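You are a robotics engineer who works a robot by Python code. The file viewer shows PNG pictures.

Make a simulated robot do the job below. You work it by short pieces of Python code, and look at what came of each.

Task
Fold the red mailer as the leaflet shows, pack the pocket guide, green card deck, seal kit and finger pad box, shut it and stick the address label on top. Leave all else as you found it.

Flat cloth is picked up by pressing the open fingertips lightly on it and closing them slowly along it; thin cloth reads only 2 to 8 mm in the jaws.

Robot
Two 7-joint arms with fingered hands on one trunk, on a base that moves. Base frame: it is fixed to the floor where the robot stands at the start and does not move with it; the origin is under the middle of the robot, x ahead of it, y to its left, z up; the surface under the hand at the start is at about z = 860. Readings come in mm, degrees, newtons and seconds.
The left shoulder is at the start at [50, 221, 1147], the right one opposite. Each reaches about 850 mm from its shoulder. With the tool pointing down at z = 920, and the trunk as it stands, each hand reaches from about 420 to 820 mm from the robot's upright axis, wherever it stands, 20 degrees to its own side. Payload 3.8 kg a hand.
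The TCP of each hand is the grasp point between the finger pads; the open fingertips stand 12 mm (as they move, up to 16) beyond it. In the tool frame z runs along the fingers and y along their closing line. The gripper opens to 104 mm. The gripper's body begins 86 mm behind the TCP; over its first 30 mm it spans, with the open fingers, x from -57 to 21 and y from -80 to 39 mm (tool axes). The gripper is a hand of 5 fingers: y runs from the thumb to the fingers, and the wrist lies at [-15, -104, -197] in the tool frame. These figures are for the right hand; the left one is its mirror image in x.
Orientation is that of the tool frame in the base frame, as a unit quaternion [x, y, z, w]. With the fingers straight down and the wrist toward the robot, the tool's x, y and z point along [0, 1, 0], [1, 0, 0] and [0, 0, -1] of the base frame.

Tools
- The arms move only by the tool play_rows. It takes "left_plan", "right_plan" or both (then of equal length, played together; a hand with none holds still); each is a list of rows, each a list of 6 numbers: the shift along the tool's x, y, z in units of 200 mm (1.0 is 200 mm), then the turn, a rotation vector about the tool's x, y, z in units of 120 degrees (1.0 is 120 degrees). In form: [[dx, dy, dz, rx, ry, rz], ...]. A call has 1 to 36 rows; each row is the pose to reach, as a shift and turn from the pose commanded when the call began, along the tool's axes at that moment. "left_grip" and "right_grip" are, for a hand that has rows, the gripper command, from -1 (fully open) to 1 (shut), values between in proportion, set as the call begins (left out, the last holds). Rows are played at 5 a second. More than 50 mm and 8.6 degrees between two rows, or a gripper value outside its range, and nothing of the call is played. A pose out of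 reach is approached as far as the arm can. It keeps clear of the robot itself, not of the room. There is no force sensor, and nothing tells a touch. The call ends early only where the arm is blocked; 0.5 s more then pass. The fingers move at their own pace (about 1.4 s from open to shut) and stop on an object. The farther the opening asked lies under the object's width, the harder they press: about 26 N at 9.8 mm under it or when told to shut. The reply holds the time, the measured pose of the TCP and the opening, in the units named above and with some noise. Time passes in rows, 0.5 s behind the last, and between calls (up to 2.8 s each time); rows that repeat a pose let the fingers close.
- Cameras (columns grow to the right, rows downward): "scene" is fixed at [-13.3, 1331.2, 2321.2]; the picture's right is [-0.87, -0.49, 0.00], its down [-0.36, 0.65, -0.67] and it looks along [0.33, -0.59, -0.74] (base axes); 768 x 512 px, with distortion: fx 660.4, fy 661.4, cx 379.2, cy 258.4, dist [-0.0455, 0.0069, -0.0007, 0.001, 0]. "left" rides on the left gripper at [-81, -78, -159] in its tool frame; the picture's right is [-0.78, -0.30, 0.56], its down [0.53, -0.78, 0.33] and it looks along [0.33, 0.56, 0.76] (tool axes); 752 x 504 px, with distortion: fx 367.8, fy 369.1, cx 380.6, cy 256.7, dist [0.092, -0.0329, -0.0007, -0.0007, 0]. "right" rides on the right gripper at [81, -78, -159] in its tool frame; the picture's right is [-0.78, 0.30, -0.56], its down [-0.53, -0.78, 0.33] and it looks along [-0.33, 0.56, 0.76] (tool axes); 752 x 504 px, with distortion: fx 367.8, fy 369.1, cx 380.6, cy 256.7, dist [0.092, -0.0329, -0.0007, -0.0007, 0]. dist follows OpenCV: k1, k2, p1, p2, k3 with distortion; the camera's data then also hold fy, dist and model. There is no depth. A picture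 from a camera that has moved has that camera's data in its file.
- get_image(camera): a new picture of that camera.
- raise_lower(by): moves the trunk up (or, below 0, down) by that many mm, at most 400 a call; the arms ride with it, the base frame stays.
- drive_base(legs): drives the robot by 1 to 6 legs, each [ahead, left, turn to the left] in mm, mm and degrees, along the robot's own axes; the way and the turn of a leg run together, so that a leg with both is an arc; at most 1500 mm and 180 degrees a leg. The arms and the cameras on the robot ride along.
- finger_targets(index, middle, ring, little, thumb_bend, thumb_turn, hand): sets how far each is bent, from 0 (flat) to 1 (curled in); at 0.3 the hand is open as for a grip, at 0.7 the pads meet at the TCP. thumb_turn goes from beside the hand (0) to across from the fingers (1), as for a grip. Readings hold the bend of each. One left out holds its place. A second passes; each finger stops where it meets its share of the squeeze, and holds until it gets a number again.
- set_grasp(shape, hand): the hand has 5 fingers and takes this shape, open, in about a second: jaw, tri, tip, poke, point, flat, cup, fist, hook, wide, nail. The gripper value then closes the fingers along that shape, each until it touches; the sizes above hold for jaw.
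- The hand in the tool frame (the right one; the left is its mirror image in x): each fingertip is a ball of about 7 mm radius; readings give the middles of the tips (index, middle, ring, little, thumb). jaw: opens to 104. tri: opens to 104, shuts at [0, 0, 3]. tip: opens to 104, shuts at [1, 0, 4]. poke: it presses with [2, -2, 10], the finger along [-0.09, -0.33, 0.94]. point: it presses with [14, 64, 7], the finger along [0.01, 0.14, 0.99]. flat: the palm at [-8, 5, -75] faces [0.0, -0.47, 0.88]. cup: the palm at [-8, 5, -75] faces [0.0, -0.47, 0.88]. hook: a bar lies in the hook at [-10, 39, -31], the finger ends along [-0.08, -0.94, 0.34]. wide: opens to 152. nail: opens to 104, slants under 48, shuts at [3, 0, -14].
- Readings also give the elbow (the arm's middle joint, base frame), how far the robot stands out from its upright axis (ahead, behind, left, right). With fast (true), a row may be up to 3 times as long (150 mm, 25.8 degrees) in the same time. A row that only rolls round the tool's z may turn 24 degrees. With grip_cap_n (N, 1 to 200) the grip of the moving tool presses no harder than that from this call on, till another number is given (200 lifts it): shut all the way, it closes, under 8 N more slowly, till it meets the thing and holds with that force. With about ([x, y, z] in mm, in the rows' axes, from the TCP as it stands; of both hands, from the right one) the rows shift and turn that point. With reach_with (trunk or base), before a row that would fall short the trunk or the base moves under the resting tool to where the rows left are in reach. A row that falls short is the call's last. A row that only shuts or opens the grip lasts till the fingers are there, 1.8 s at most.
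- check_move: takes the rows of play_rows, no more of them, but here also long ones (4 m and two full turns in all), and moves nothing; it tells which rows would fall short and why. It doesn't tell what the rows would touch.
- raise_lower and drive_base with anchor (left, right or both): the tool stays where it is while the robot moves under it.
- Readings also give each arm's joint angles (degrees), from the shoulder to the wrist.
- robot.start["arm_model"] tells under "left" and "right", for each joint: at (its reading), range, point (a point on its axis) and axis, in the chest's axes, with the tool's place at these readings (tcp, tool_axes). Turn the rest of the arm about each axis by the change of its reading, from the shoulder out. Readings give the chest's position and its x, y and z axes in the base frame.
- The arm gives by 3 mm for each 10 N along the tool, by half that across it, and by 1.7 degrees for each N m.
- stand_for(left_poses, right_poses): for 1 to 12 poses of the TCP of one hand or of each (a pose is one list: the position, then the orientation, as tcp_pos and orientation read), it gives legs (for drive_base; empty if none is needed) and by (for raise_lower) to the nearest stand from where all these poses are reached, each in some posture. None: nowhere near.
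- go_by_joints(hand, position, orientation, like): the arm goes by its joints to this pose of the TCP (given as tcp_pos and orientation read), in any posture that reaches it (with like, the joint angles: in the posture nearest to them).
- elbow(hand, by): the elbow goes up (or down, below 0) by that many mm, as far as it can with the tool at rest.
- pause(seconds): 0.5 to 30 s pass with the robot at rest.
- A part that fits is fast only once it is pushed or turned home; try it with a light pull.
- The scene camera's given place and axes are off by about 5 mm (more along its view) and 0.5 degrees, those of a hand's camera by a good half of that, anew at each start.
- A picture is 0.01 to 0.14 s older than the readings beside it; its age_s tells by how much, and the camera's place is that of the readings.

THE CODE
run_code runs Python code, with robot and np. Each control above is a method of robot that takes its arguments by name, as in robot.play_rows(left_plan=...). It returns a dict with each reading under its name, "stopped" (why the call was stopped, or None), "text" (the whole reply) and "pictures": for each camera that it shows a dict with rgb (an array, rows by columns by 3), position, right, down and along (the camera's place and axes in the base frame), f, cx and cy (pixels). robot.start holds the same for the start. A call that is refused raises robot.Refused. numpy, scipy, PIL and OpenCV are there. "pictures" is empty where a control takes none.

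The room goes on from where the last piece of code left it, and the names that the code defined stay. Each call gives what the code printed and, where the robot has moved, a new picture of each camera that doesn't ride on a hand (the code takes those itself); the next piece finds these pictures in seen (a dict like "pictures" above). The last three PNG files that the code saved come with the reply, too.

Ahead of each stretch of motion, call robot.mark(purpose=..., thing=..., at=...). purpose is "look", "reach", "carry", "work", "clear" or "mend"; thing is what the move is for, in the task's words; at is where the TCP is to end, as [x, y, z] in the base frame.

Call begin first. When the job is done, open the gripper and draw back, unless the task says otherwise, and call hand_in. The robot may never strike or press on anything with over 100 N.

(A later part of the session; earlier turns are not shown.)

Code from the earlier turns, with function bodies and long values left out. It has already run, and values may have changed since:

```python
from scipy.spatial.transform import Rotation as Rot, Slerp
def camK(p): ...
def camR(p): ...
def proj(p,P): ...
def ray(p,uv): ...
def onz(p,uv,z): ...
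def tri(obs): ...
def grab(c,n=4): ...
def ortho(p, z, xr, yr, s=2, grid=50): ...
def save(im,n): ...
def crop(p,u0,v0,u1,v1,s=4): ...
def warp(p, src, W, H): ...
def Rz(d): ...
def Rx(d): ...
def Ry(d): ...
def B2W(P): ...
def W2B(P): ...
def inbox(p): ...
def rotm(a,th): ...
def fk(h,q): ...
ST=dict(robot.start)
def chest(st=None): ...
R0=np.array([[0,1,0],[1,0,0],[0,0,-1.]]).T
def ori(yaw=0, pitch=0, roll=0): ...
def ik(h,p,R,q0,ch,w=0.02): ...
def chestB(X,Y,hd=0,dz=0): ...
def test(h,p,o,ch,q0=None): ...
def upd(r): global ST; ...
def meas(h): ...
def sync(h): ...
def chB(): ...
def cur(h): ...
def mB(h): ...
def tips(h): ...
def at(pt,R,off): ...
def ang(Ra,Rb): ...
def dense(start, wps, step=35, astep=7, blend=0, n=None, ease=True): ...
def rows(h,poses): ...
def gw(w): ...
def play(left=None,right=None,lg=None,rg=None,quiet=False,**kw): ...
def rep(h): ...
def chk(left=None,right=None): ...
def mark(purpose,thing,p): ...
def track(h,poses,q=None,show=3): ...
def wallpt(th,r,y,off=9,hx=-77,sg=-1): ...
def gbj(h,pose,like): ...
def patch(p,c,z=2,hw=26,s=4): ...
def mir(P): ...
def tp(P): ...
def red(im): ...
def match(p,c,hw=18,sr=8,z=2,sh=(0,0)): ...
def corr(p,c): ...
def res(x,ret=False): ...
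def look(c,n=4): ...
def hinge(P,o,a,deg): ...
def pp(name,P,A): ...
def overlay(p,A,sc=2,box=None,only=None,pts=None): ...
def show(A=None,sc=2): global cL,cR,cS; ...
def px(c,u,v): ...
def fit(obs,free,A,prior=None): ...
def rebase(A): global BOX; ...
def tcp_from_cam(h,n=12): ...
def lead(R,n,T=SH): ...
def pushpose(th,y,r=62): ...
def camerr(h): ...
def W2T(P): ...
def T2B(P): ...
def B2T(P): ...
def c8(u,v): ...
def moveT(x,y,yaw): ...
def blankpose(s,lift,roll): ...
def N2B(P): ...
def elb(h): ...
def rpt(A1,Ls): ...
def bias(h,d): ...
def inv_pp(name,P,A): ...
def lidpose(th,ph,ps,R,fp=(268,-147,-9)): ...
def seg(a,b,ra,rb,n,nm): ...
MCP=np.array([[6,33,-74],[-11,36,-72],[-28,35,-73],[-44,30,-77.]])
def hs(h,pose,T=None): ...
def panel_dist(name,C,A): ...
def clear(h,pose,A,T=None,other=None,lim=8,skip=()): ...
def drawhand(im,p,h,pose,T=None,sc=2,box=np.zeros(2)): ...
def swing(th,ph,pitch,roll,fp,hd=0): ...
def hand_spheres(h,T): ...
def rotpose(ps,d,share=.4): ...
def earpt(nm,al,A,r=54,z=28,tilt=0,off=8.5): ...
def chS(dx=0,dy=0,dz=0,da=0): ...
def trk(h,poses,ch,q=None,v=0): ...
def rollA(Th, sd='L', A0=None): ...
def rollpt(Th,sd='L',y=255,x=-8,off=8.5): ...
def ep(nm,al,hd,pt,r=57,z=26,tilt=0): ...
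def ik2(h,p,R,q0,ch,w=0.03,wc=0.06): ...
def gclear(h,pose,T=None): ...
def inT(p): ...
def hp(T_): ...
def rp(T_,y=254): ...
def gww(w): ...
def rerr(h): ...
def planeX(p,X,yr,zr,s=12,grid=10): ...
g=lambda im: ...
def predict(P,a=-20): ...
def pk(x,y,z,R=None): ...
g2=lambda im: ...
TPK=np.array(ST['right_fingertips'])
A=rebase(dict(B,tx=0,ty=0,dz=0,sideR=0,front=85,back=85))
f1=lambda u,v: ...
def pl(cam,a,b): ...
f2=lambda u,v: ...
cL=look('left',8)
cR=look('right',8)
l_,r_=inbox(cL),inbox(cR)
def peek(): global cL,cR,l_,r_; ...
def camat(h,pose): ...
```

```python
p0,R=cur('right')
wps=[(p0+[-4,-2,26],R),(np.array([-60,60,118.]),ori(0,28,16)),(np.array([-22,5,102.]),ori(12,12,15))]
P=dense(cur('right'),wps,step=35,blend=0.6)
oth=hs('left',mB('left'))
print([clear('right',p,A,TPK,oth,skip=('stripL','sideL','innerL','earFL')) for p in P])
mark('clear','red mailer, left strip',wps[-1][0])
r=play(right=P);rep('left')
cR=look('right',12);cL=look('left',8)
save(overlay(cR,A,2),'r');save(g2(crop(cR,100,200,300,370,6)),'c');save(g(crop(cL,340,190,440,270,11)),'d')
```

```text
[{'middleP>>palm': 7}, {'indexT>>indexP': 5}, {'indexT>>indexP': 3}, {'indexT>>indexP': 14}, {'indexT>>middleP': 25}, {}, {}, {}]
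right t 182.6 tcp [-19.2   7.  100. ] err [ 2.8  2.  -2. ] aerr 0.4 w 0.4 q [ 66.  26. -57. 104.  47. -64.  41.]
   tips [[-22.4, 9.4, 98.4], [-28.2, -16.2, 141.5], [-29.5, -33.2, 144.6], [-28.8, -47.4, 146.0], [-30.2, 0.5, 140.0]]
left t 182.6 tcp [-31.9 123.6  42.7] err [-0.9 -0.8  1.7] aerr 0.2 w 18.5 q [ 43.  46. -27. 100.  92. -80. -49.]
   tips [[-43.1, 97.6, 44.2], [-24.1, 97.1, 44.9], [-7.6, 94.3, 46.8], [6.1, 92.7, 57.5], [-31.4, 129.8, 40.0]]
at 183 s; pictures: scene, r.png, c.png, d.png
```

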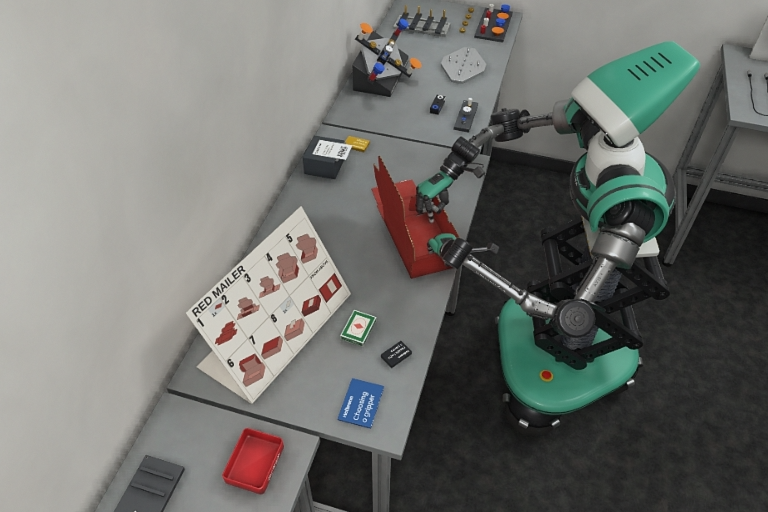

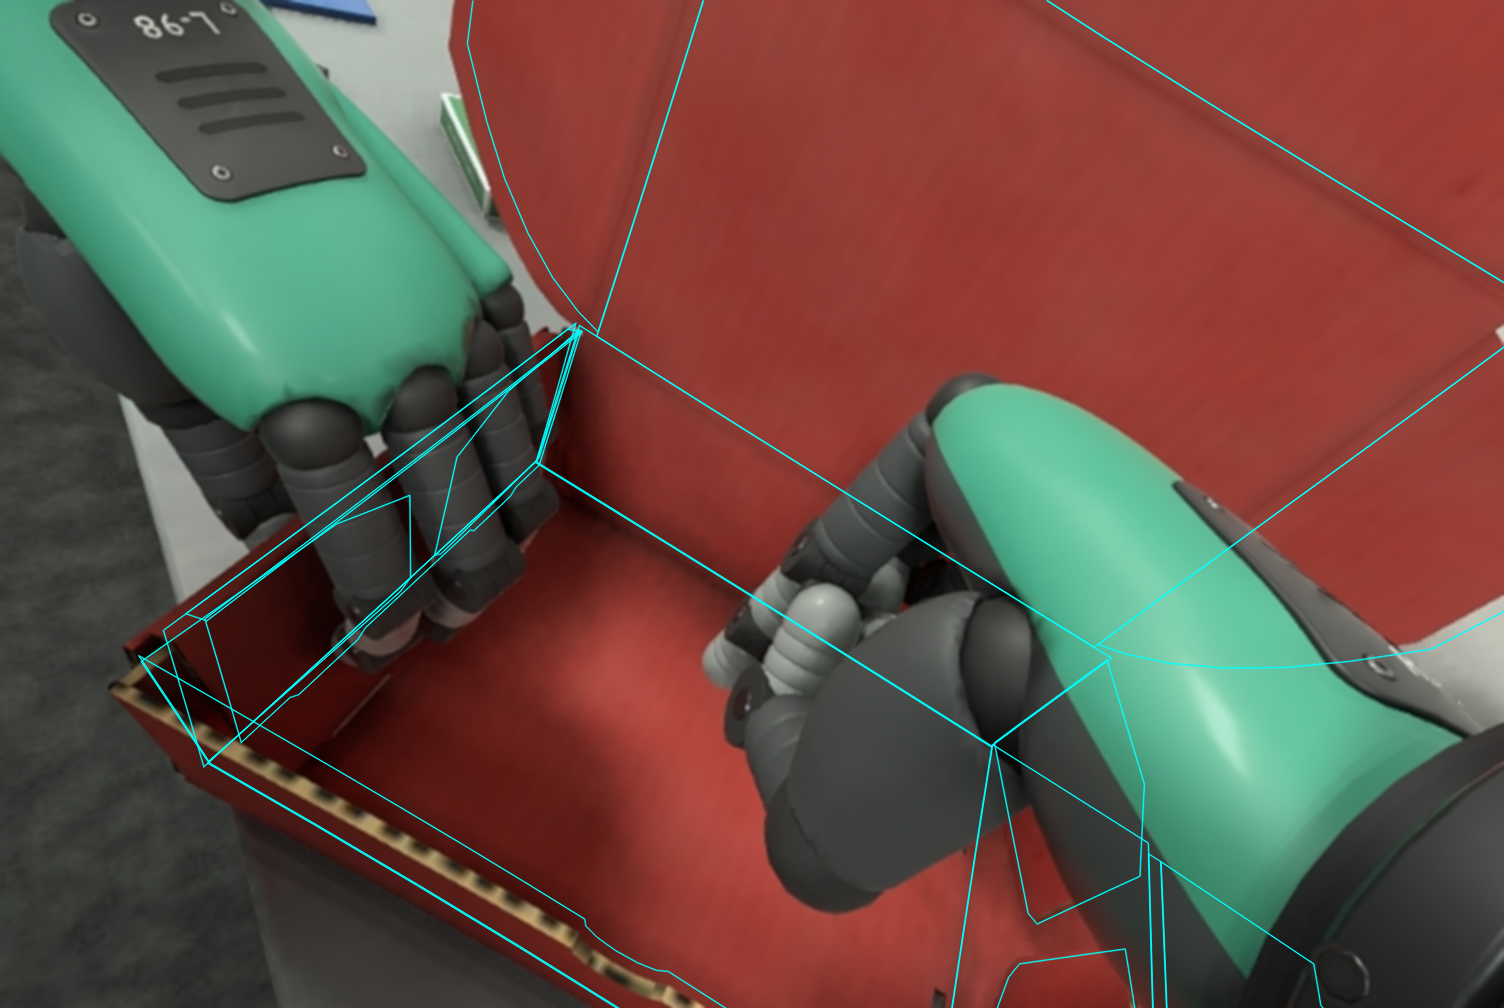

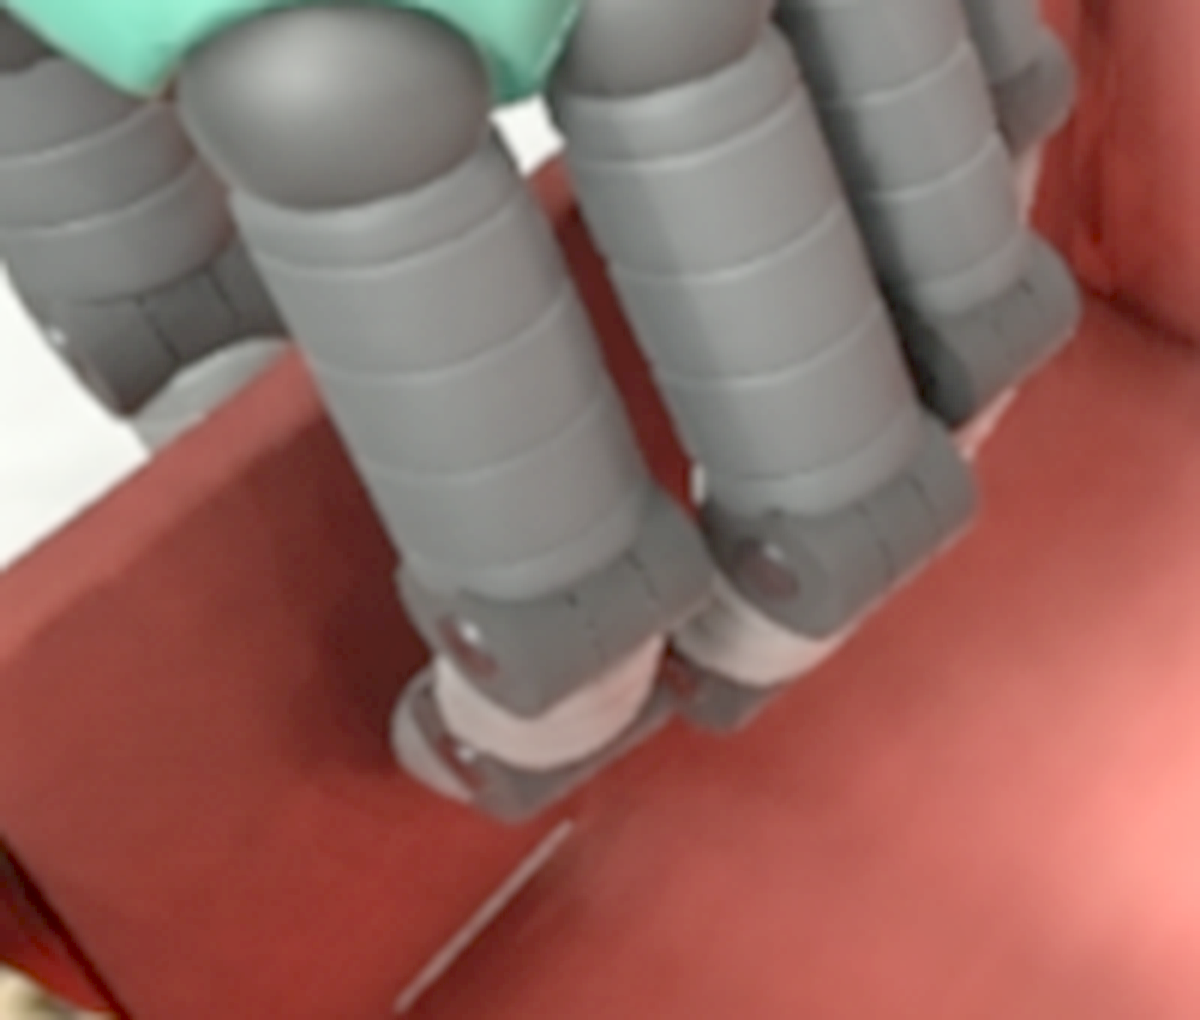

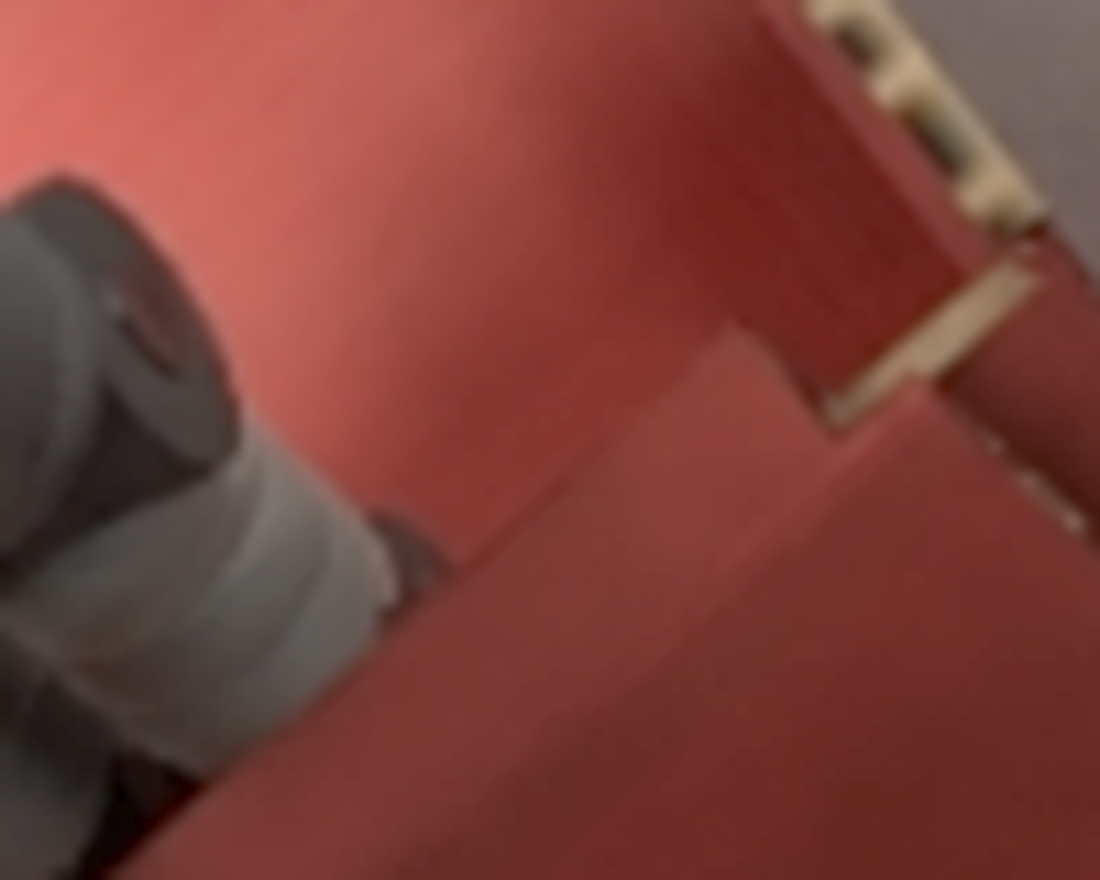

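```python
l_,r_=inbox(cL),inbox(cR)
save(g2(crop(cR,45,290,215,420,7)),'c')
save(g2(crop(cR,50,295,120,355,14)),'d')
print(r_['position'])
```

```text
[-133.45   25.99  254.18]
at 183 s; pictures: c.png, d.png
```

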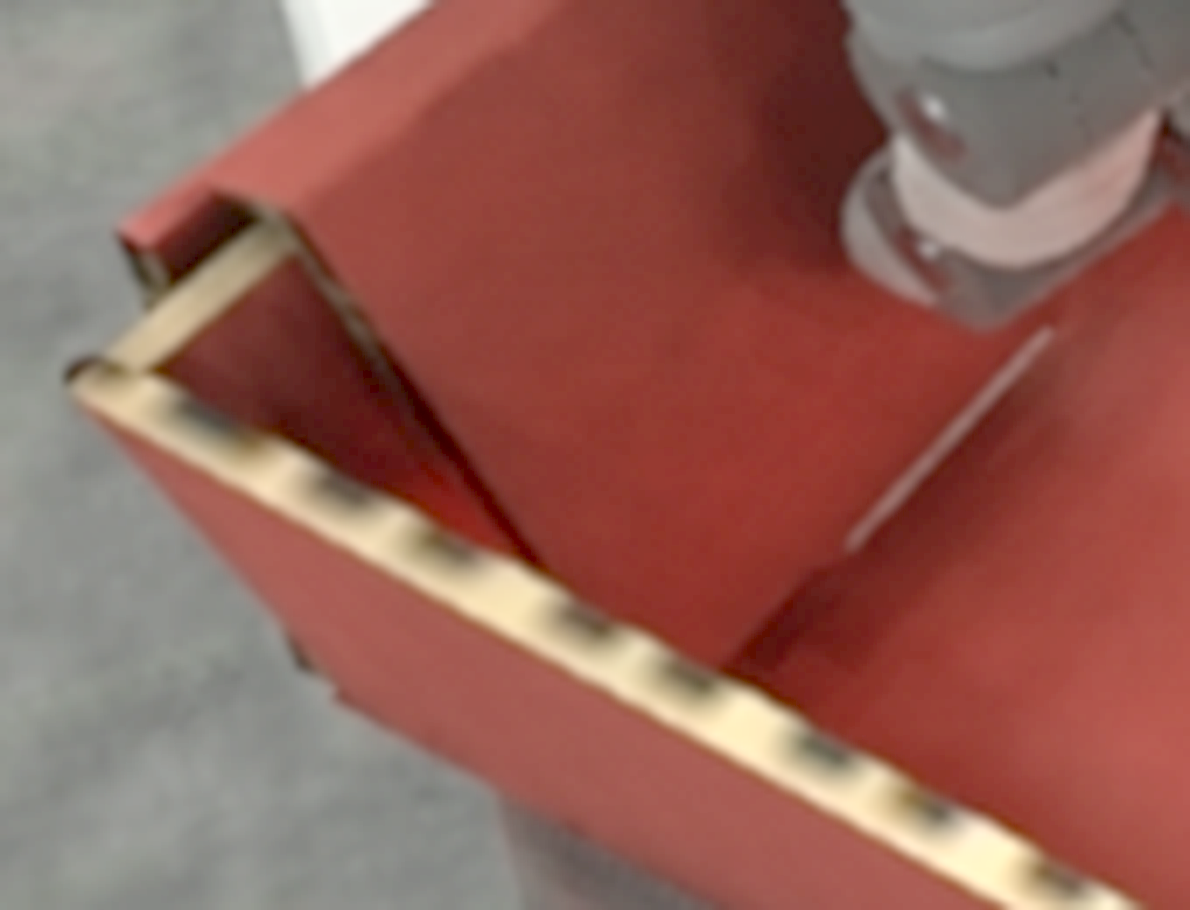

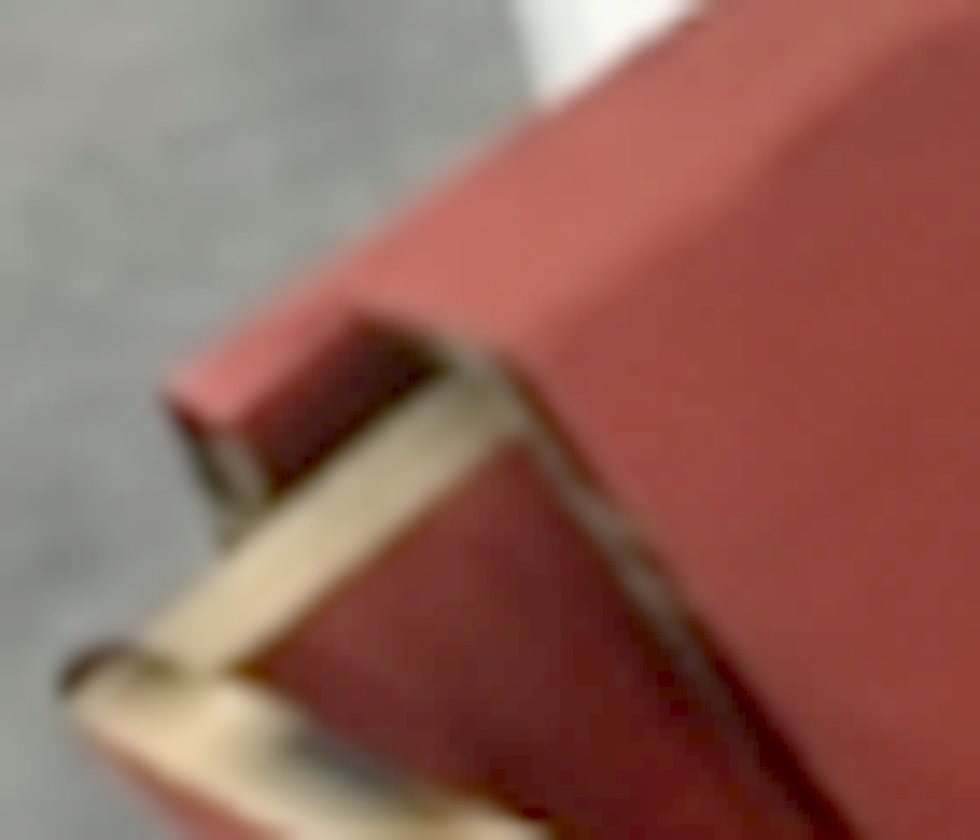

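```python
f2=lambda u,v:np.array([50+u/14-.5,295+v/14-.5]);f3=lambda u,v:np.array([45+u/7-.5,290+v/7-.5])
for nm,a,b in [('ridge',(732,318),(530,352)),('notch',(838,440),(352,305)),('outer corner',(930,398),(160,392)),('outer wall inner corner',(912,372),(228,430)),('ear end outer',(1040,278),(128,645)),('ear end inner',(1012,252),(215,690)),('front top',(1048,222),(55,700))]:
    X,e=tri([(l_,f1(*a)),(r_,f2(*b))]);print(nm,X.round(1),np.round(e,1))
X,e=tri([(l_,f1(732,318)),(r_,f2(530,352))]);X0=X[0]
def onx(cam,uv,X):
    d=ray(cam,uv)[0];return cam['position']+d*(X-cam['position'][0])/d[0]
print('tab ends',[onx(r_,f3(*uv),X0+dx).round(1) for uv,dx in(((848,552),73.5-52),((1052,332),73.5-29))])
print('edge',onx(r_,f3(545,565),X0+1.5).round(1))
for Z in(2,4,6):print(Z,onz(r_,f3(848,552),Z).round(1),onz(r_,f3(1052,332),Z).round(1))
print('bottom corner',onz(r_,f3(335,697),0).round(1),onz(r_,f3(300,668),0).round(1))
```

```text
ridge [-78.3 113.4  79.9] [2.3 3.1]
notch [-78.6 119.6  76.7] [2.3 3. ]
outer corner [-82.8 121.   76.5] [2.8 3.8]
outer wall inner corner [-82.7 118.9  76.2] [2.7 3.7]
ear end outer [-88.4 116.8  73.6] [1.8 2.6]
ear end inner [-88.1 114.3  73.2] [2.  2.8]
front top [-90.4 116.1  74.9] [2.6 3.7]
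tab ends [array([-56.8,  97.9,   2. ]), array([-33.8,  97.7,   5.3])]
edge [-76.8 104.2  33.3]
2 [[-56.8  97.9   2. ]] [[-32.4  98.6   2. ]]
4 [[-57.4  97.3   4. ]] [[-33.2  98.    4. ]]
6 [[-58.   96.8   6. ]] [[-34.   97.5   6. ]]
bottom corner [[-82.9 119.7  -0. ]] [[-82.4 123.3   0. ]]
at 183 s; pictures: none, as the robot has not moved
```

```python
for k in('TH','TM','TPL','TW','TWR'): print(k,np.round(globals()[k],1).tolist())
print(ST['left_fingertips'],ST['left_bend']); print(MCP)
p,R=mB('left');print(Rot.from_matrix(R@R0.T).as_euler('ZXY',degrees=True))
print(robot.start['arm_model']['left'][0] if isinstance(robot.start['arm_model']['left'],list) else {k:v for k,v in robot.start['arm_model']['left'].items()})
```

```text
0.0, 0.0, 0.0, 0.0, 0.0, 0.0, 0.0, 0.0, 0.0, 0.0, 0.0, 0.0, 0.0, 0.0, 0.0, 0.0, 0.0, 0.0, 0.0, 0.0, 0.0, 0.0, 0.0, 0.0, 0.0, 0.0, 0.0, 0.0, 0.0, 0.0, 0.0, 0.0, 0.0, 0.0, 0.0, 0.0, 0.0, 0.0, 0.0, 0.0, 0.0, 0.0, 0.0, 0.0, 0.0, 0.0, 0.0, 0.0, 0.0, 0.0, 0.0, 0.0, 0.0, 0.0, 0.0, 0.0, 0.0, 0.0, 0.0, 0.0, 0.0, 0.0, 0.0, 0.0, 0.0, 0.0, 0.0, 0.0, 0.0, 0.0, 0.0, 0.0, 0.0, 0.0, 0.0, 0.0, 0.0, 0.0, 0.0, 0.0, 0.0, 0.0, 0.0, 0.0, 0.0, 0.0, 0.0, 0.0, 0.0, 0.0, 0.0, 0.0, 0.0, 0.0, 0.0, 0.0, 0.0, 0.0, 0.0, 0.0, 0.0, 0.0, 0.0, 0.0, 0.0, 0.0, 0.0, 0.0, 0.0, 0.0, 0.0, 0.0, 0.0, 0.0, 0.0, 0.0, 0.0, 0.0, 0.0, 0.0, 0.0, 0.0, 0.0, 0.0, 0.0, 0.0, 0.0, 0.0, 0.0, 0.0, 0.0, 0.0, 0.0, 0.0, 0.0, 0.0, 0.0, 0.0, 0.0, 0.0, 0.0, 0.0, 0.0, 0.0, 0.0, 0.0, 0.0, 0.0, 0.0, 0.0, 0.0, 0.0, 0.0, 0.0, 0.0, 0.0, 0.0, 0.0, 0.0, 0.0, 0.0, 0.0, 0.0, 0.0, 0.0, 0.0, 0.0, 0.0, 0.0, 0.0, 0.0, 0.0, 0.0, 0.0, 0.0, 0.0, 0.0, 0.0, 0.0, 0.0, 0.0, 0.0, 0.0, 0.0, 0.0, 0.0, 0.0, 0.0, 0.0, 0.0, 0.0, 0.0, 0.0, 0.0, 0.0, 0.0, 0.0, 0.0, 0.0, 0.0, 0.0, 0.0, 0.0, 0.0, 0.0, 0.0, 0.0, 0.0, 0.0, 0.0, 0.0, 0.0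, 0.0, 0.0, 0.0, 0.0, 0.0, 0.0, 0.0, 0.0, 0.0, 0.0, 0.0, 0.0, 0.0, 0.0, 0.0, 0.0, 0.0, 0.0, 0.0, 0.0, 0.0, 0.0, 0.0, 0.0, 0.0, 0.0, 0.0, 0.0, 0.0, 0.0, 0.0, 0.0, 0.0, 0.0, 0.0, 0.0, 0.0, 0.0, 0.0, 0.0, 0.0, 0.0, 0.0, 0.0, 0.0, 0.0, 0.0, 0.0, 0.0, 0.0, 0.0, 0.0, 0.0, 0.0, 0.0, 0.0, 0.0, 0.0, 0.0, 0.0, 0.0, 0.0, 0.0, 0.0, 0.0, 0.0, 0.0, 0.0, 0.0, 0.0, 0.0, 0.0, 0.0, 0.0, 0.0, 0.0, 0.0, 0.0, 0.0, 0.0, 0.0, 0.0, 0.0, 0.0, 0.0, 0.0, 0.0, 0.0, 0.0, 0.0, 0.0, 0.0, 0.0, 0.0, 0.0, 0.0, 0.0, 0.0, 0.0, 0.0, 0.0, 0.0, 0.0, 0.0, 0.0, 0.0, 0.0, 0.0, 0.0, 0.0, 0.0, 0.0, 0.0, 0.0, 0.0, 0.0, 0.0, 0.0, 0.0, 0.0, 0.0, 0.0, 0.0, 0.0, 0.0, 0.0, 0.0, 0.0, 0.0, 0.0, 0.0, 0.0, 0.0, 0.0, 0.0, 0.0, 0.0, 0.0, 0.0, 0.0, 0.0, 0.0, 0.0, 0.0, 0.0, 0.0, 0.0, 0.0, 0.0, 0.0, 0.0, 0.0, 0.0, 0.0, 0.0, 0.0, 0.0, 0.0, 0.0, 0.0, 0.0, 0.0, 0.0, 0.0, 0.0, 0.0, 0.0, 0.0, 0.0, 0.0, 0.0, 0.0, 0.0, 0.0, 0.0, 0.0, 0.0, 0.0, 0.0, 0.0, 0.0, 0.0, 0.0, 0.0, 0.0, 0.0, 0.0, 0.0, 0.0, 0.0, 0.0, 0.0, 0.0, 0.0, 0.0, 0.0, 0.0, 0.0, 0.0, 0.0, 0.0, 0.0, 0.0, 0.0, 0.0, 0.0, 0.0, 0.0, 0.0, 0.0, 0.0, 0.0, 0.0, 0.0, 0.0, 0.0, 0.0, 0.0, 0.0, 0.0, 0.0, 0.0, 0.0, 0.0, 0.0, 0.0, 0.0, 0.0, 0.0, 0.0, 0.0, 0.0, 0.0, 0.0, 0.0, 0.0, 0.0, 0.0, 0.0, 0.0, 0.0, 0.0, 0.0, 0.0, 0.0, 0.0, 0.0, 0.0, 0.0, 0.0, 0.0, 0.0, 0.0, 0.0, 0.0, 0.0, 0.0, 0.0, 0.0, 0.0, 0.0, 0.0, 0.0, 0.0, 0.0, 0.0, 0.0, 0.0, 0.0, 0.0, 0.0, 0.0, 0.0, 0.0, 0.0, 0.0, 0.0, 0.0, 0.0, 0.0, 0.0, 0.0, 0.0, 0.0, 0.0, 0.0, 0.0, 0.0, 0.0, 0.0, 0.0, 0.0, 0.0, 0.0, 0.0, 0.0, 0.0, 0.0, 0.0, 0.0, 0.0, 0.0, 0.0, 0.0, 0.0, 0.0, 0.0, 0.0, 0.0, 0.0, 0.0, 0.0, 0.0, 0.0, 0.0, 0.0, 0.0, 0.0, 0.0, 0.0, 0.0, 0.0, 0.0, 0.0, 0.0, 0.0, 0.0, 0.0, 0.0, 0.0, 0.0, 0.0, 0.0, 0.0, 0.0, 0.0, 0.0, 0.0, 0.0, 0.0, 0.0, 0.0, 0.0, 0.0, 0.0, 0.0, 0.0, 0.0, 0.0, 0.0, 0.0, 0.0, 0.0, 0.0, 0.0, 0.0, 0.0, 0.0, 0.0, 0.0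, 0.0, 0.0, 0.0, 0.0, 0.0, 0.0, 0.0, 0.0, 0.0, 0.0, 0.0, 0.0, 0.0, 0.0, 0.0, 0.0, 0.0, 0.0, 0.0, 0.0, 0.0, 0.0, 0.0, 0.0, 0.0, 0.0, 0.0, 0.0, 0.0, 0.0, 0.0, 0.0, 0.0, 0.0, 0.0, 0.0, 0.0, 0.0, 0.0, 0.0, 0.0, 0.0, 0.0, 0.0, 0.0, 0.0, 0.0, 0.0, 0.0, 0.0, 0.0, 0.0, 0.0, 0.0, 0.0, 0.0, 0.0, 0.0, 0.0, 0.0, 0.0, 0.0, 0.0, 0.0, 0.0, 0.0, 0.0, 0.0, 0.0, 0.0, 0.0, 0.0, 0.0, 0.0, 0.0, 0.0, 0.0, 0.0, 0.0, 0.0, 0.0, 0.0, 0.0, 0.0, 0.0, 0.0, 0.0, 0.0, 0.0, 0.0, 0.0, 0.0, 0.0, 0.0, 0.0, 0.0, 0.0, 0.0, 0.0, 0.0, 0.0, 0.0, 0.0, 0.0, 0.0, 0.0, 0.0, 0.0, 0.0, 0.0, 0.0, 0.0, 0.0, 0.0, 0.0, 0.0, 0.0, 0.0, 0.0, 0.0, 0.0, 0.0, 0.0, 0.0, 0.0, 0.0, 0.0, 0.0, 0.0, 0.0, 0.0, 0.0, 0.0, 0.0, 0.0, 0.0, 0.0, 0.0, 0.0, 0.0, 0.0, 0.0, 0.0, 0.0, 0.0, 0.0, 0.0, 0.0, 0.0, 0.0, 0.0, 0.0, 0.0, 0.0, 0.0, 0.0, 0.0, 0.0, 0.0, 0.0, 0.0, 0.0, 0.0, 0.0, 0.0, 0.0, 0.0, 0.0, 0.0, 0.0, 0.0, 0.0, 0.0, 0.0, 0.0, 0.0, 0.0, 0.0, 0.0, 0.0, 0.0, 0.0, 0.0, 0.0, 0.0, 0.0, 0.0, 0.0, 0.0, 0.0, 0.0, 0.0, 0.0, 0.0, 0.0, 0.0, 0.0, 0.0, 0.0, 0.0, 0.0, 0.0, 0.0, 0.0, 0.0, 0.0, 0.0, 0.0, 0.0, 0.0, 0.0, 0.0, 0.0, 0.0, 0.0, 0.0, 0.0, 0.0, 0.0, 0.0, 0.0, 0.0, 0.0, 0.0, 0.0, 0.0, 0.0, 0.0, 0.0, 0.0, 0.0, 0.0, 0.0, 0.0, 0.0, 0.0, 0.0, 0.0, 0.0, 0.0, 0.0, 0.0, 0.0, 0.0, 0.0, 0.0, 0.0, 0.0, 0.0, 0.0, 0.0, 0.0, 0.0, 0.0, 0.0, 0.0, 0.0, 0.0, 0.0, 0.0, 0.0, 0.0, 0.0, 0.0, 0.0, 0.0, 0.0, 0.0, 0.0, 0.0, 0.0, 0.0, 0.0, 0.0, 0.0, 0.0, 0.0, 0.0, 0.0, 0.0, 0.0, 0.0, 0.0, 0.0, 0.0, 0.0, 0.0, 0.0, 0.0, 0.0, 0.0, 0.0, 0.0, 0.0, 0.0, 0.0, 0.0, 0.0, 0.0, 0.0, 0.0, 0.0, 0.0, 0.0, 0.0, 0.0, 0.0, 0.0, 0.0, 0.0, 0.0, 0.0, 0.0, 0.0, 0.0, 0.0, 0.0, 0.0, 0.0, 0.0, 0.0, 0.0, 0.0, 0.0, 0.0, 0.0, 0.0, 0.0, 0.0, 0.0, 0.0, 0.0, 0.0, 0.0, 0.0, 0.0, 0.0, 0.0, 0.0, 0.0, 0.0, 0.0, 0.0, 0.0, 0.0, 0.0, 0.0, 0.0, 0.0, 0.0, 0.0, 0.0, 0.0, 0.0, 0.0, 0.0, 0.0, 0.0, 0.0, 0.0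, 0.0, 0.0, 0.0, 0.0, 0.0, 0.0, 0.0, 0.0, 0.0, 0.0, 0.0, 0.0, 0.0, 0.0, 0.0, 0.0, 0.0, 0.0, 0.0, 0.0, 0.0, 0.0, 0.0, 0.0, 0.0, 0.0, 0.0, 0.0, 0.0, 0.0, 0.0, 0.0, 0.0, 0.0, 0.0, 0.0, 0.0, 0.0, 0.0, 0.0, 0.0, 0.0, 0.0, 0.0, 0.0, 0.0, 0.0, 0.0, 0.0, 0.0, 0.0, 0.0, 0.0, 0.0, 0.0, 0.0, 0.0, 0.0, 0.0, 0.0, 0.0, 0.0, 0.0, 0.0, 0.0, 0.0, 0.0, 0.0, 0.0, 0.0, 0.0, 0.0, 0.0, 0.0, 0.0, 0.0, 0.0, 0.0, 0.0, 0.0, 0.0, 0.0, 0.0, 0.0, 0.0, 0.0, 0.0, 0.0, 0.0, 0.0, 0.0, 0.0, 0.0, 0.0, 0.0, 0.0, 0.0, 0.0, 0.0, 0.0, 0.0, 0.0, 0.0, 0.0, 0.0, 0.0, 0.0, 0.0, 0.0, 0.0, 0.0, 0.0, 0.0, 0.0, 0.0, 0.0, 0.0, 0.0, 0.0, 0.0, 0.0, 0.0, 0.0, 0.0, 0.0, 0.0, 0.0, 0.0, 0.0, 0.0, 0.0, 0.0, 0.0, 0.0, 0.0, 0.0, 0.0, 0.0, 0.0, 0.0, 0.0, 0.0, 0.0, 0.0, 0.0, 0.0, 0.0, 0.0, 0.0, 0.0, 0.0, 0.0, 0.0, 0.0, 0.0, 0.0, 0.0, 0.0, 0.0, 0.0, 0.0, 0.0, 0.0, 0.0, 0.0, 0.0, 0.0, 0.0, 0.0, 0.0, 0.0, 0.0, 0.0, 0.0, 0.0, 0.0, 0.0, 0.0, 0.0, 0.0, 0.0, 0.0, 0.0, 0.0, 0.0, 0.0, 0.0, 0.0, 0.0, 0.0, 0.0, 0.0, 0.0, 0.0, 0.0, 0.0, 0.0, 0.0, 0.0, 0.0, 0.0, 0.0, 0.0, 0.0, 0.0, 0.0, 0.0, 0.0, 0.0, 0.0, 0.0, 0.0, 0.0, 0.0, 0.0, 0.0, 0.0, 0.0, 0.0, 0.0, 0.0, 0.0, 0.0, 0.0, 0.0, 0.0, 0.0, 0.0, 0.0, 0.0, 0.0, 0.0, 0.0, 0.0, 0.0, 0.0, 0.0, 0.0, 0.0, 0.0, 0.0, 0.0, 0.0, 0.0, 0.0, 0.0, 0.0, 0.0, 0.0, 0.0, 0.0, 0.0, 0.0, 0.0, 0.0, 0.0, 0.0, 0.0, 0.0, 0.0, 0.0, 0.0, 0.0, 0.0, 0.0, 0.0, 0.0, 0.0, 0.0, 0.0, 0.0, 0.0, 0.0, 0.0, 0.0, 0.0, 0.0, 0.0, 0.0, 0.0, 0.0, 0.0, 0.0, 0.0, 0.0, 0.0, 0.0, 0.0, 0.0, 0.0, 0.0, 0.0, 0.0, 0.0, 0.0, 0.0, 0.0, 0.0, 0.0, 0.0, 0.0, 0.0, 0.0, 0.0, 0.0, 0.0, 0.0, 0.0, 0.0, 0.0, 0.0, 0.0, 0.0, 0.0, 0.0, 0.0, 0.0, 0.0, 0.0, 0.0, 0.0, 0.0, 0.0, 0.0, 0.0, 0.0, 0.0, 0.0, 0.0, 0.0, 0.0, 0.0, 0.0, 0.0, 0.0, 0.0, 0.0, 0.0, 0.0, 0.0, 0.0, 0.0, 0.0, 0.0, 0.0, 0.0, 0.0, 0.0, 0.0, 0.0, 0.0, 0.0, 0.0, 0.0, 0.0, 0.0, 0.0, 0.0, 0.0, 0.0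, 0.0, 0.0, 0.0, 0.0, 0.0, 0.0, 0.0, 0.0, 0.0, 0.0, 0.0, 0.0, 0.0, 0.0, 0.0, 0.0, 0.0, 0.0, 0.0, 0.0, 0.0, 0.0, 0.0, 0.0, 0.0, 0.0, 0.0, 0.0, 0.0, 0.0, 0.0, 0.0, 0.0, 0.0, 0.0, 0.0, 0.0, 0.0, 0.0, 0.0, 0.0, 0.0, 0.0, 0.0, 0.0, 0.0, 0.0, 0.0, 0.0, 0.0, 0.0, 0.0]]
TPL [[-13.9, 64.0, 0.3], [9.9, -8.1, -51.5], [24.2, -9.2, -58.2], [38.9, -10.1, -61.3], [-18.0, 33.2, -26.3]]
TW [[-6.0, 82.0, -13.5], [11.0, 82.0, -13.0], [28.0, 82.0, -16.0], [46.0, 72.0, -31.0], [-3.7, -79.0, -11.0]]
TWR [[6.0, 83.0, -14.0], [-11.0, 85.0, -14.0], [-28.0, 83.0, -17.0], [-45.0, 77.0, -37.0], [0.0, -84.0, -15.0]]
[[-7.4, 27.2, 2.4], [11.5, 25.2, 1.3], [28.2, 25.9, -0.6], [42.0, 27.0, -11.3], [-0.3, -6.6, 1.8]] [0.56, 0.57, 0.57, 0.56, 0.69, 1.0]
[[  6.  33. -74.]
 [-11.  36. -72.]
 [-28.  35. -73.]
 [-44.  30. -77.]]
[-98.17  -0.24  -8.04]
{'at': [26.57, 70.82, 25.05, 110.74, 74.7, -101.29, 12.03], 'range': [[-66.0, 170.0], [-23.0, 147.0], [-147.0, 147.0], [2.0, 144.0], [-164.0, 164.0], [-115.0, 115.0], [-172.0, 172.0]], 'point': [[39.7, 151.9, 0.2], [39.7, 221.0, 0.3], [52.6, 303.7, -25.5], [101.3, 500.9, -62.9], [168.5, 507.0, 22.7], [288.5, 461.4, 205.1], [327.5, 461.4, 166.3]], 'axis': [[0.0, -1.0, -0.0001], [0.8943, 0.0, 0.4475], [-0.147, -0.9445, 0.2937], [0.7615, -0.2975, -0.5758], [-0.5382, 0.2046, -0.8176], [-0.1473, -0.978, -0.1477], [-0.7084, 0.0001, 0.7058]], 'slides': [False, False, False, False, False, False, False], 'tcp': [419.7, 446.4, 24.5], 'tool_axes': [[0.0002, 1.0, 0.0001], [0.99, -0.0002, 0.141], [0.141, 0.0, -0.99]]}
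at 183 s; pictures: none, as the robot has not moved
```

```python
show(A)
```

```text
at 183 s; pictures: l.png, r.png, s.png
```

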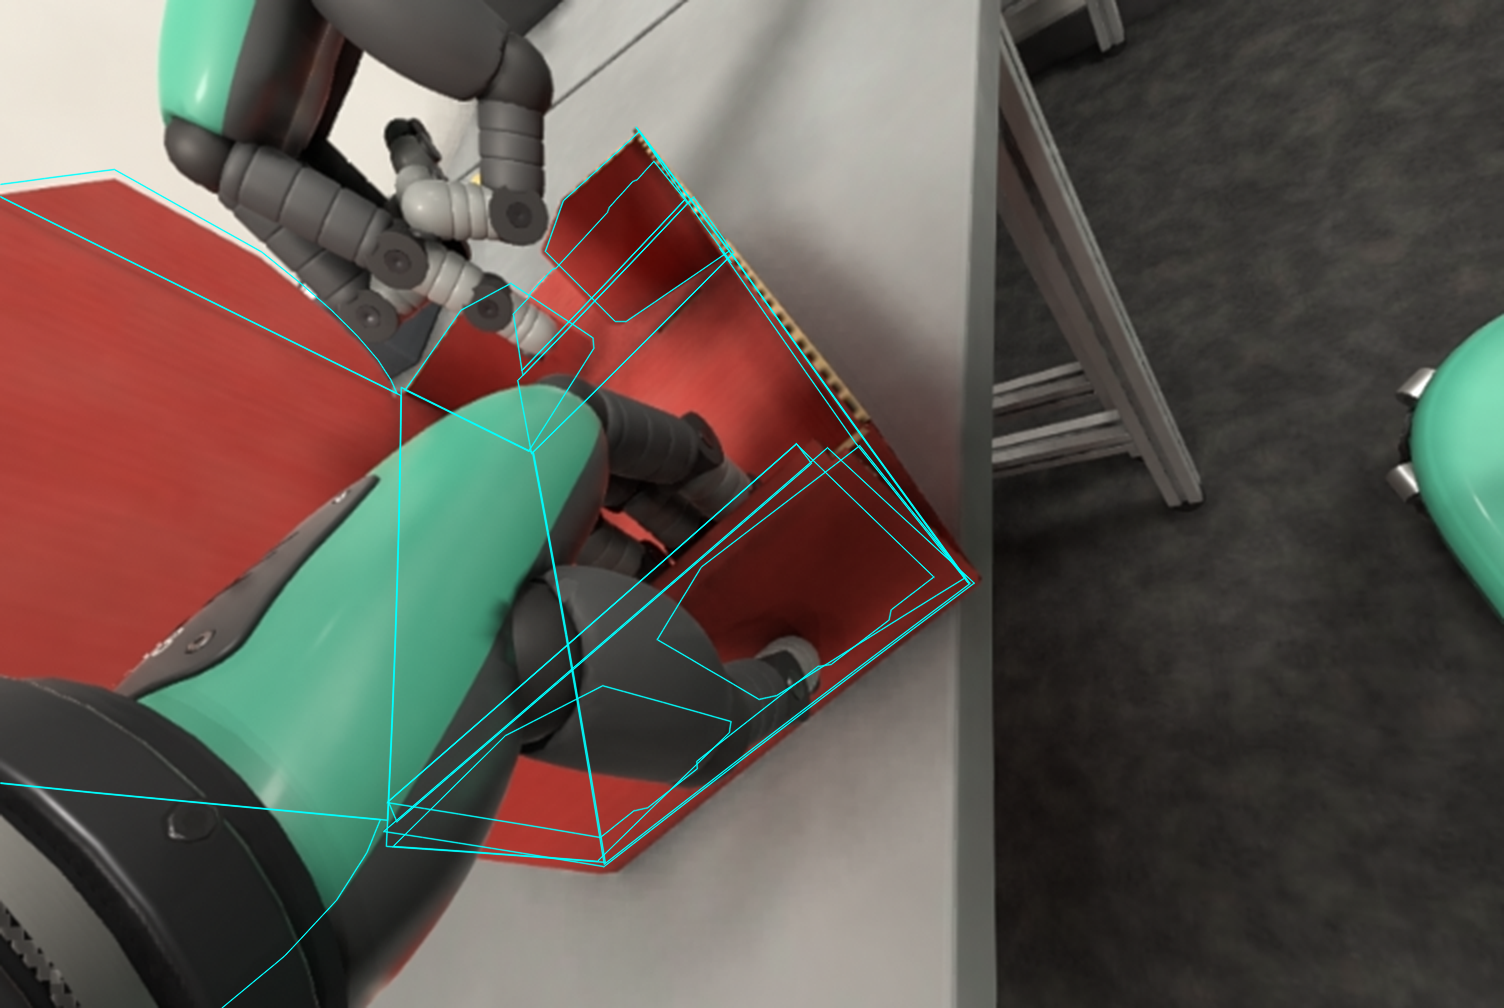

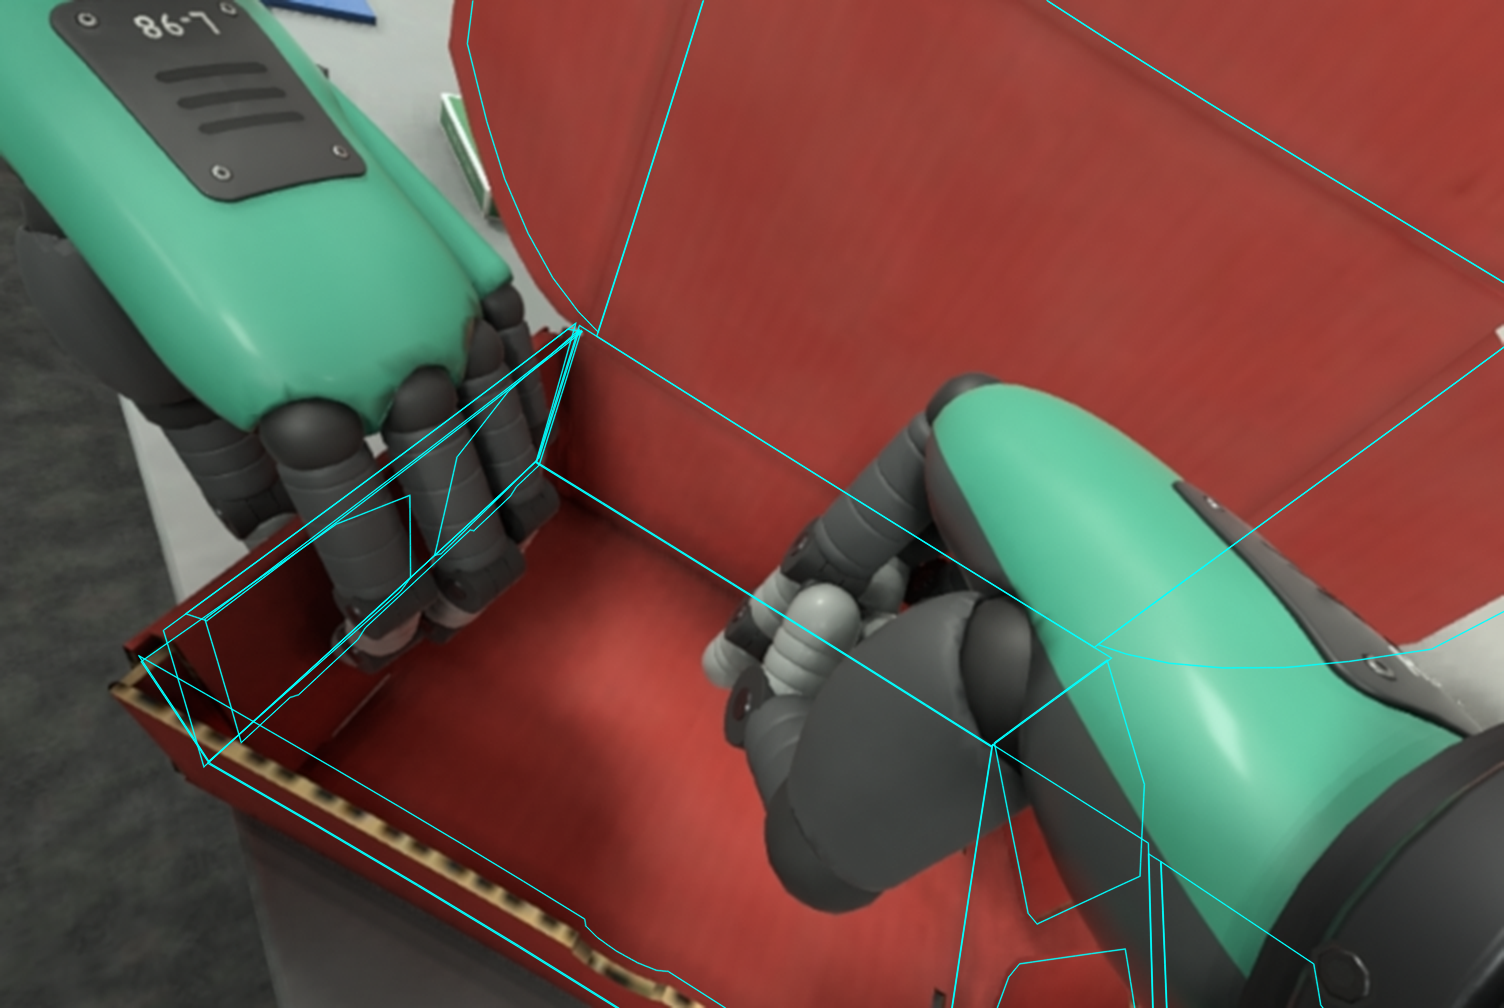

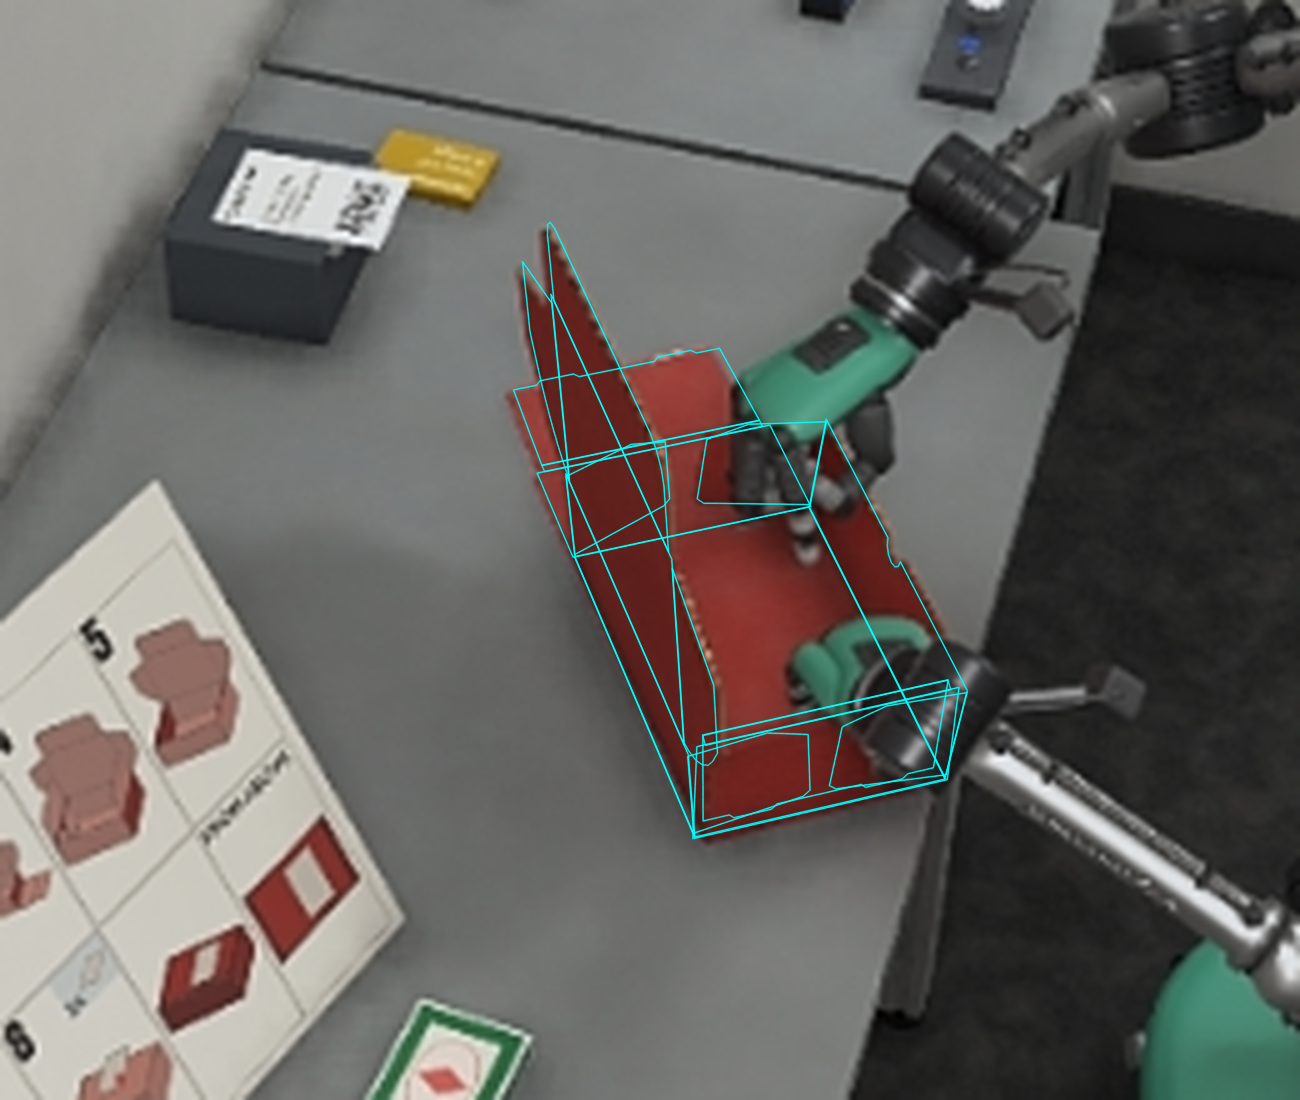

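```python
A=rebase(dict(A,dx=-1,dy=1,yaw=1.2,front=83,back=84.5,sideL=89,stripL=62,innerL=106))
Rk=ori(10,14,5)
wps=[pk(0,-8,60),pk(3,-10,14),pk(3,-10,2.5)]
P=dense(cur('right'),wps[:2],step=35,blend=0.5)+[pk(3,-10,7),wps[2]]
Q,E=trk('right',P,chB()); print(E.max(),Q[-1].round(),[clear('right',p,A,TPK,oth,skip=('base',)) for p in P])
mark('reach','red mailer, base',wps[-1][0])
r=play(right=P,grip_cap_n=200)
```

```text
BOX {'o': array([547.71,  89.79, 860.  ]), 'a': np.float64(47.60653202704697)}
0.0013855125757922383 [ 60.  26. -64.  98.  31. -56.  40.] [{}, {}, {}, {'indexT>table': 6}, {'indexT>table': 0}, {'wrist>front+': 6, 'indexT>table': -5}]
right t 184.2 tcp [  2.7 -12.6  12. ] err [2.  0.9 5.7] aerr 0.3 w 0.4 q [ 61.  25. -64.  98.  32. -55.  40.]
   tips [[-0.2, -10.3, 9.8], [-10.3, -28.4, 55.7], [-12.7, -44.7, 61.5], [-12.9, -58.5, 65.1], [-11.5, -12.2, 51.5]]
at 184 s; pictures: scene
```

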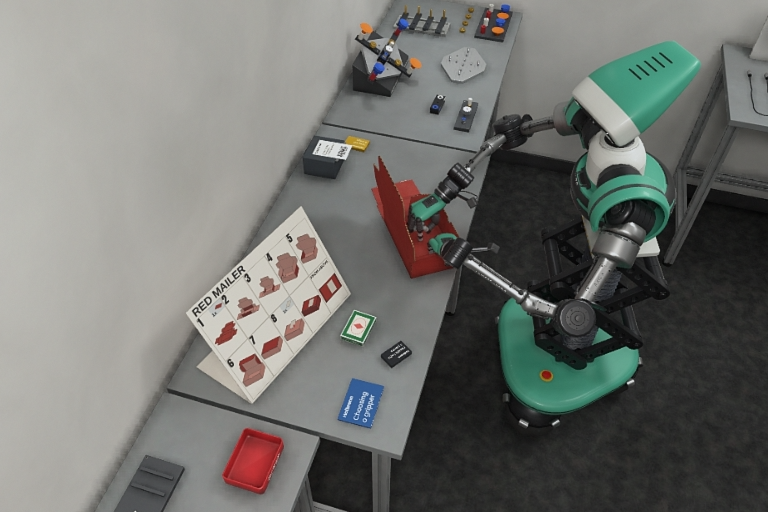

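```python
mark('work','red mailer, left inner wall',cur('left')[0])
r=upd(robot.finger_targets(thumb_bend=0,thumb_turn=0,hand='left'));rep('left');print(ST['left_bend'],ST['left_fingertips'])
show(A)
```

```text
left t 186.2 tcp [-28.5 123.1  42.1] err [-1.1 -1.   1.1] aerr 0.1 w 94.8 q [ 43.  46. -27. 100.  91. -80. -49.]
   tips [[-40.3, 97.4, 43.5], [-21.3, 96.4, 44.3], [-4.8, 93.2, 46.2], [8.9, 91.4, 57.0], [-44.9, 206.3, 42.3]]
[0.56, 0.57, 0.57, 0.56, 0.0, 0.79] [[-7.4, 27.2, 2.4], [11.5, 25.2, 1.3], [28.2, 25.9, -0.6], [42.0, 27.0, -11.3], [-29.7, -78.7, -11.2]]
at 186 s; pictures: scene, l.png, r.png, s.png
```

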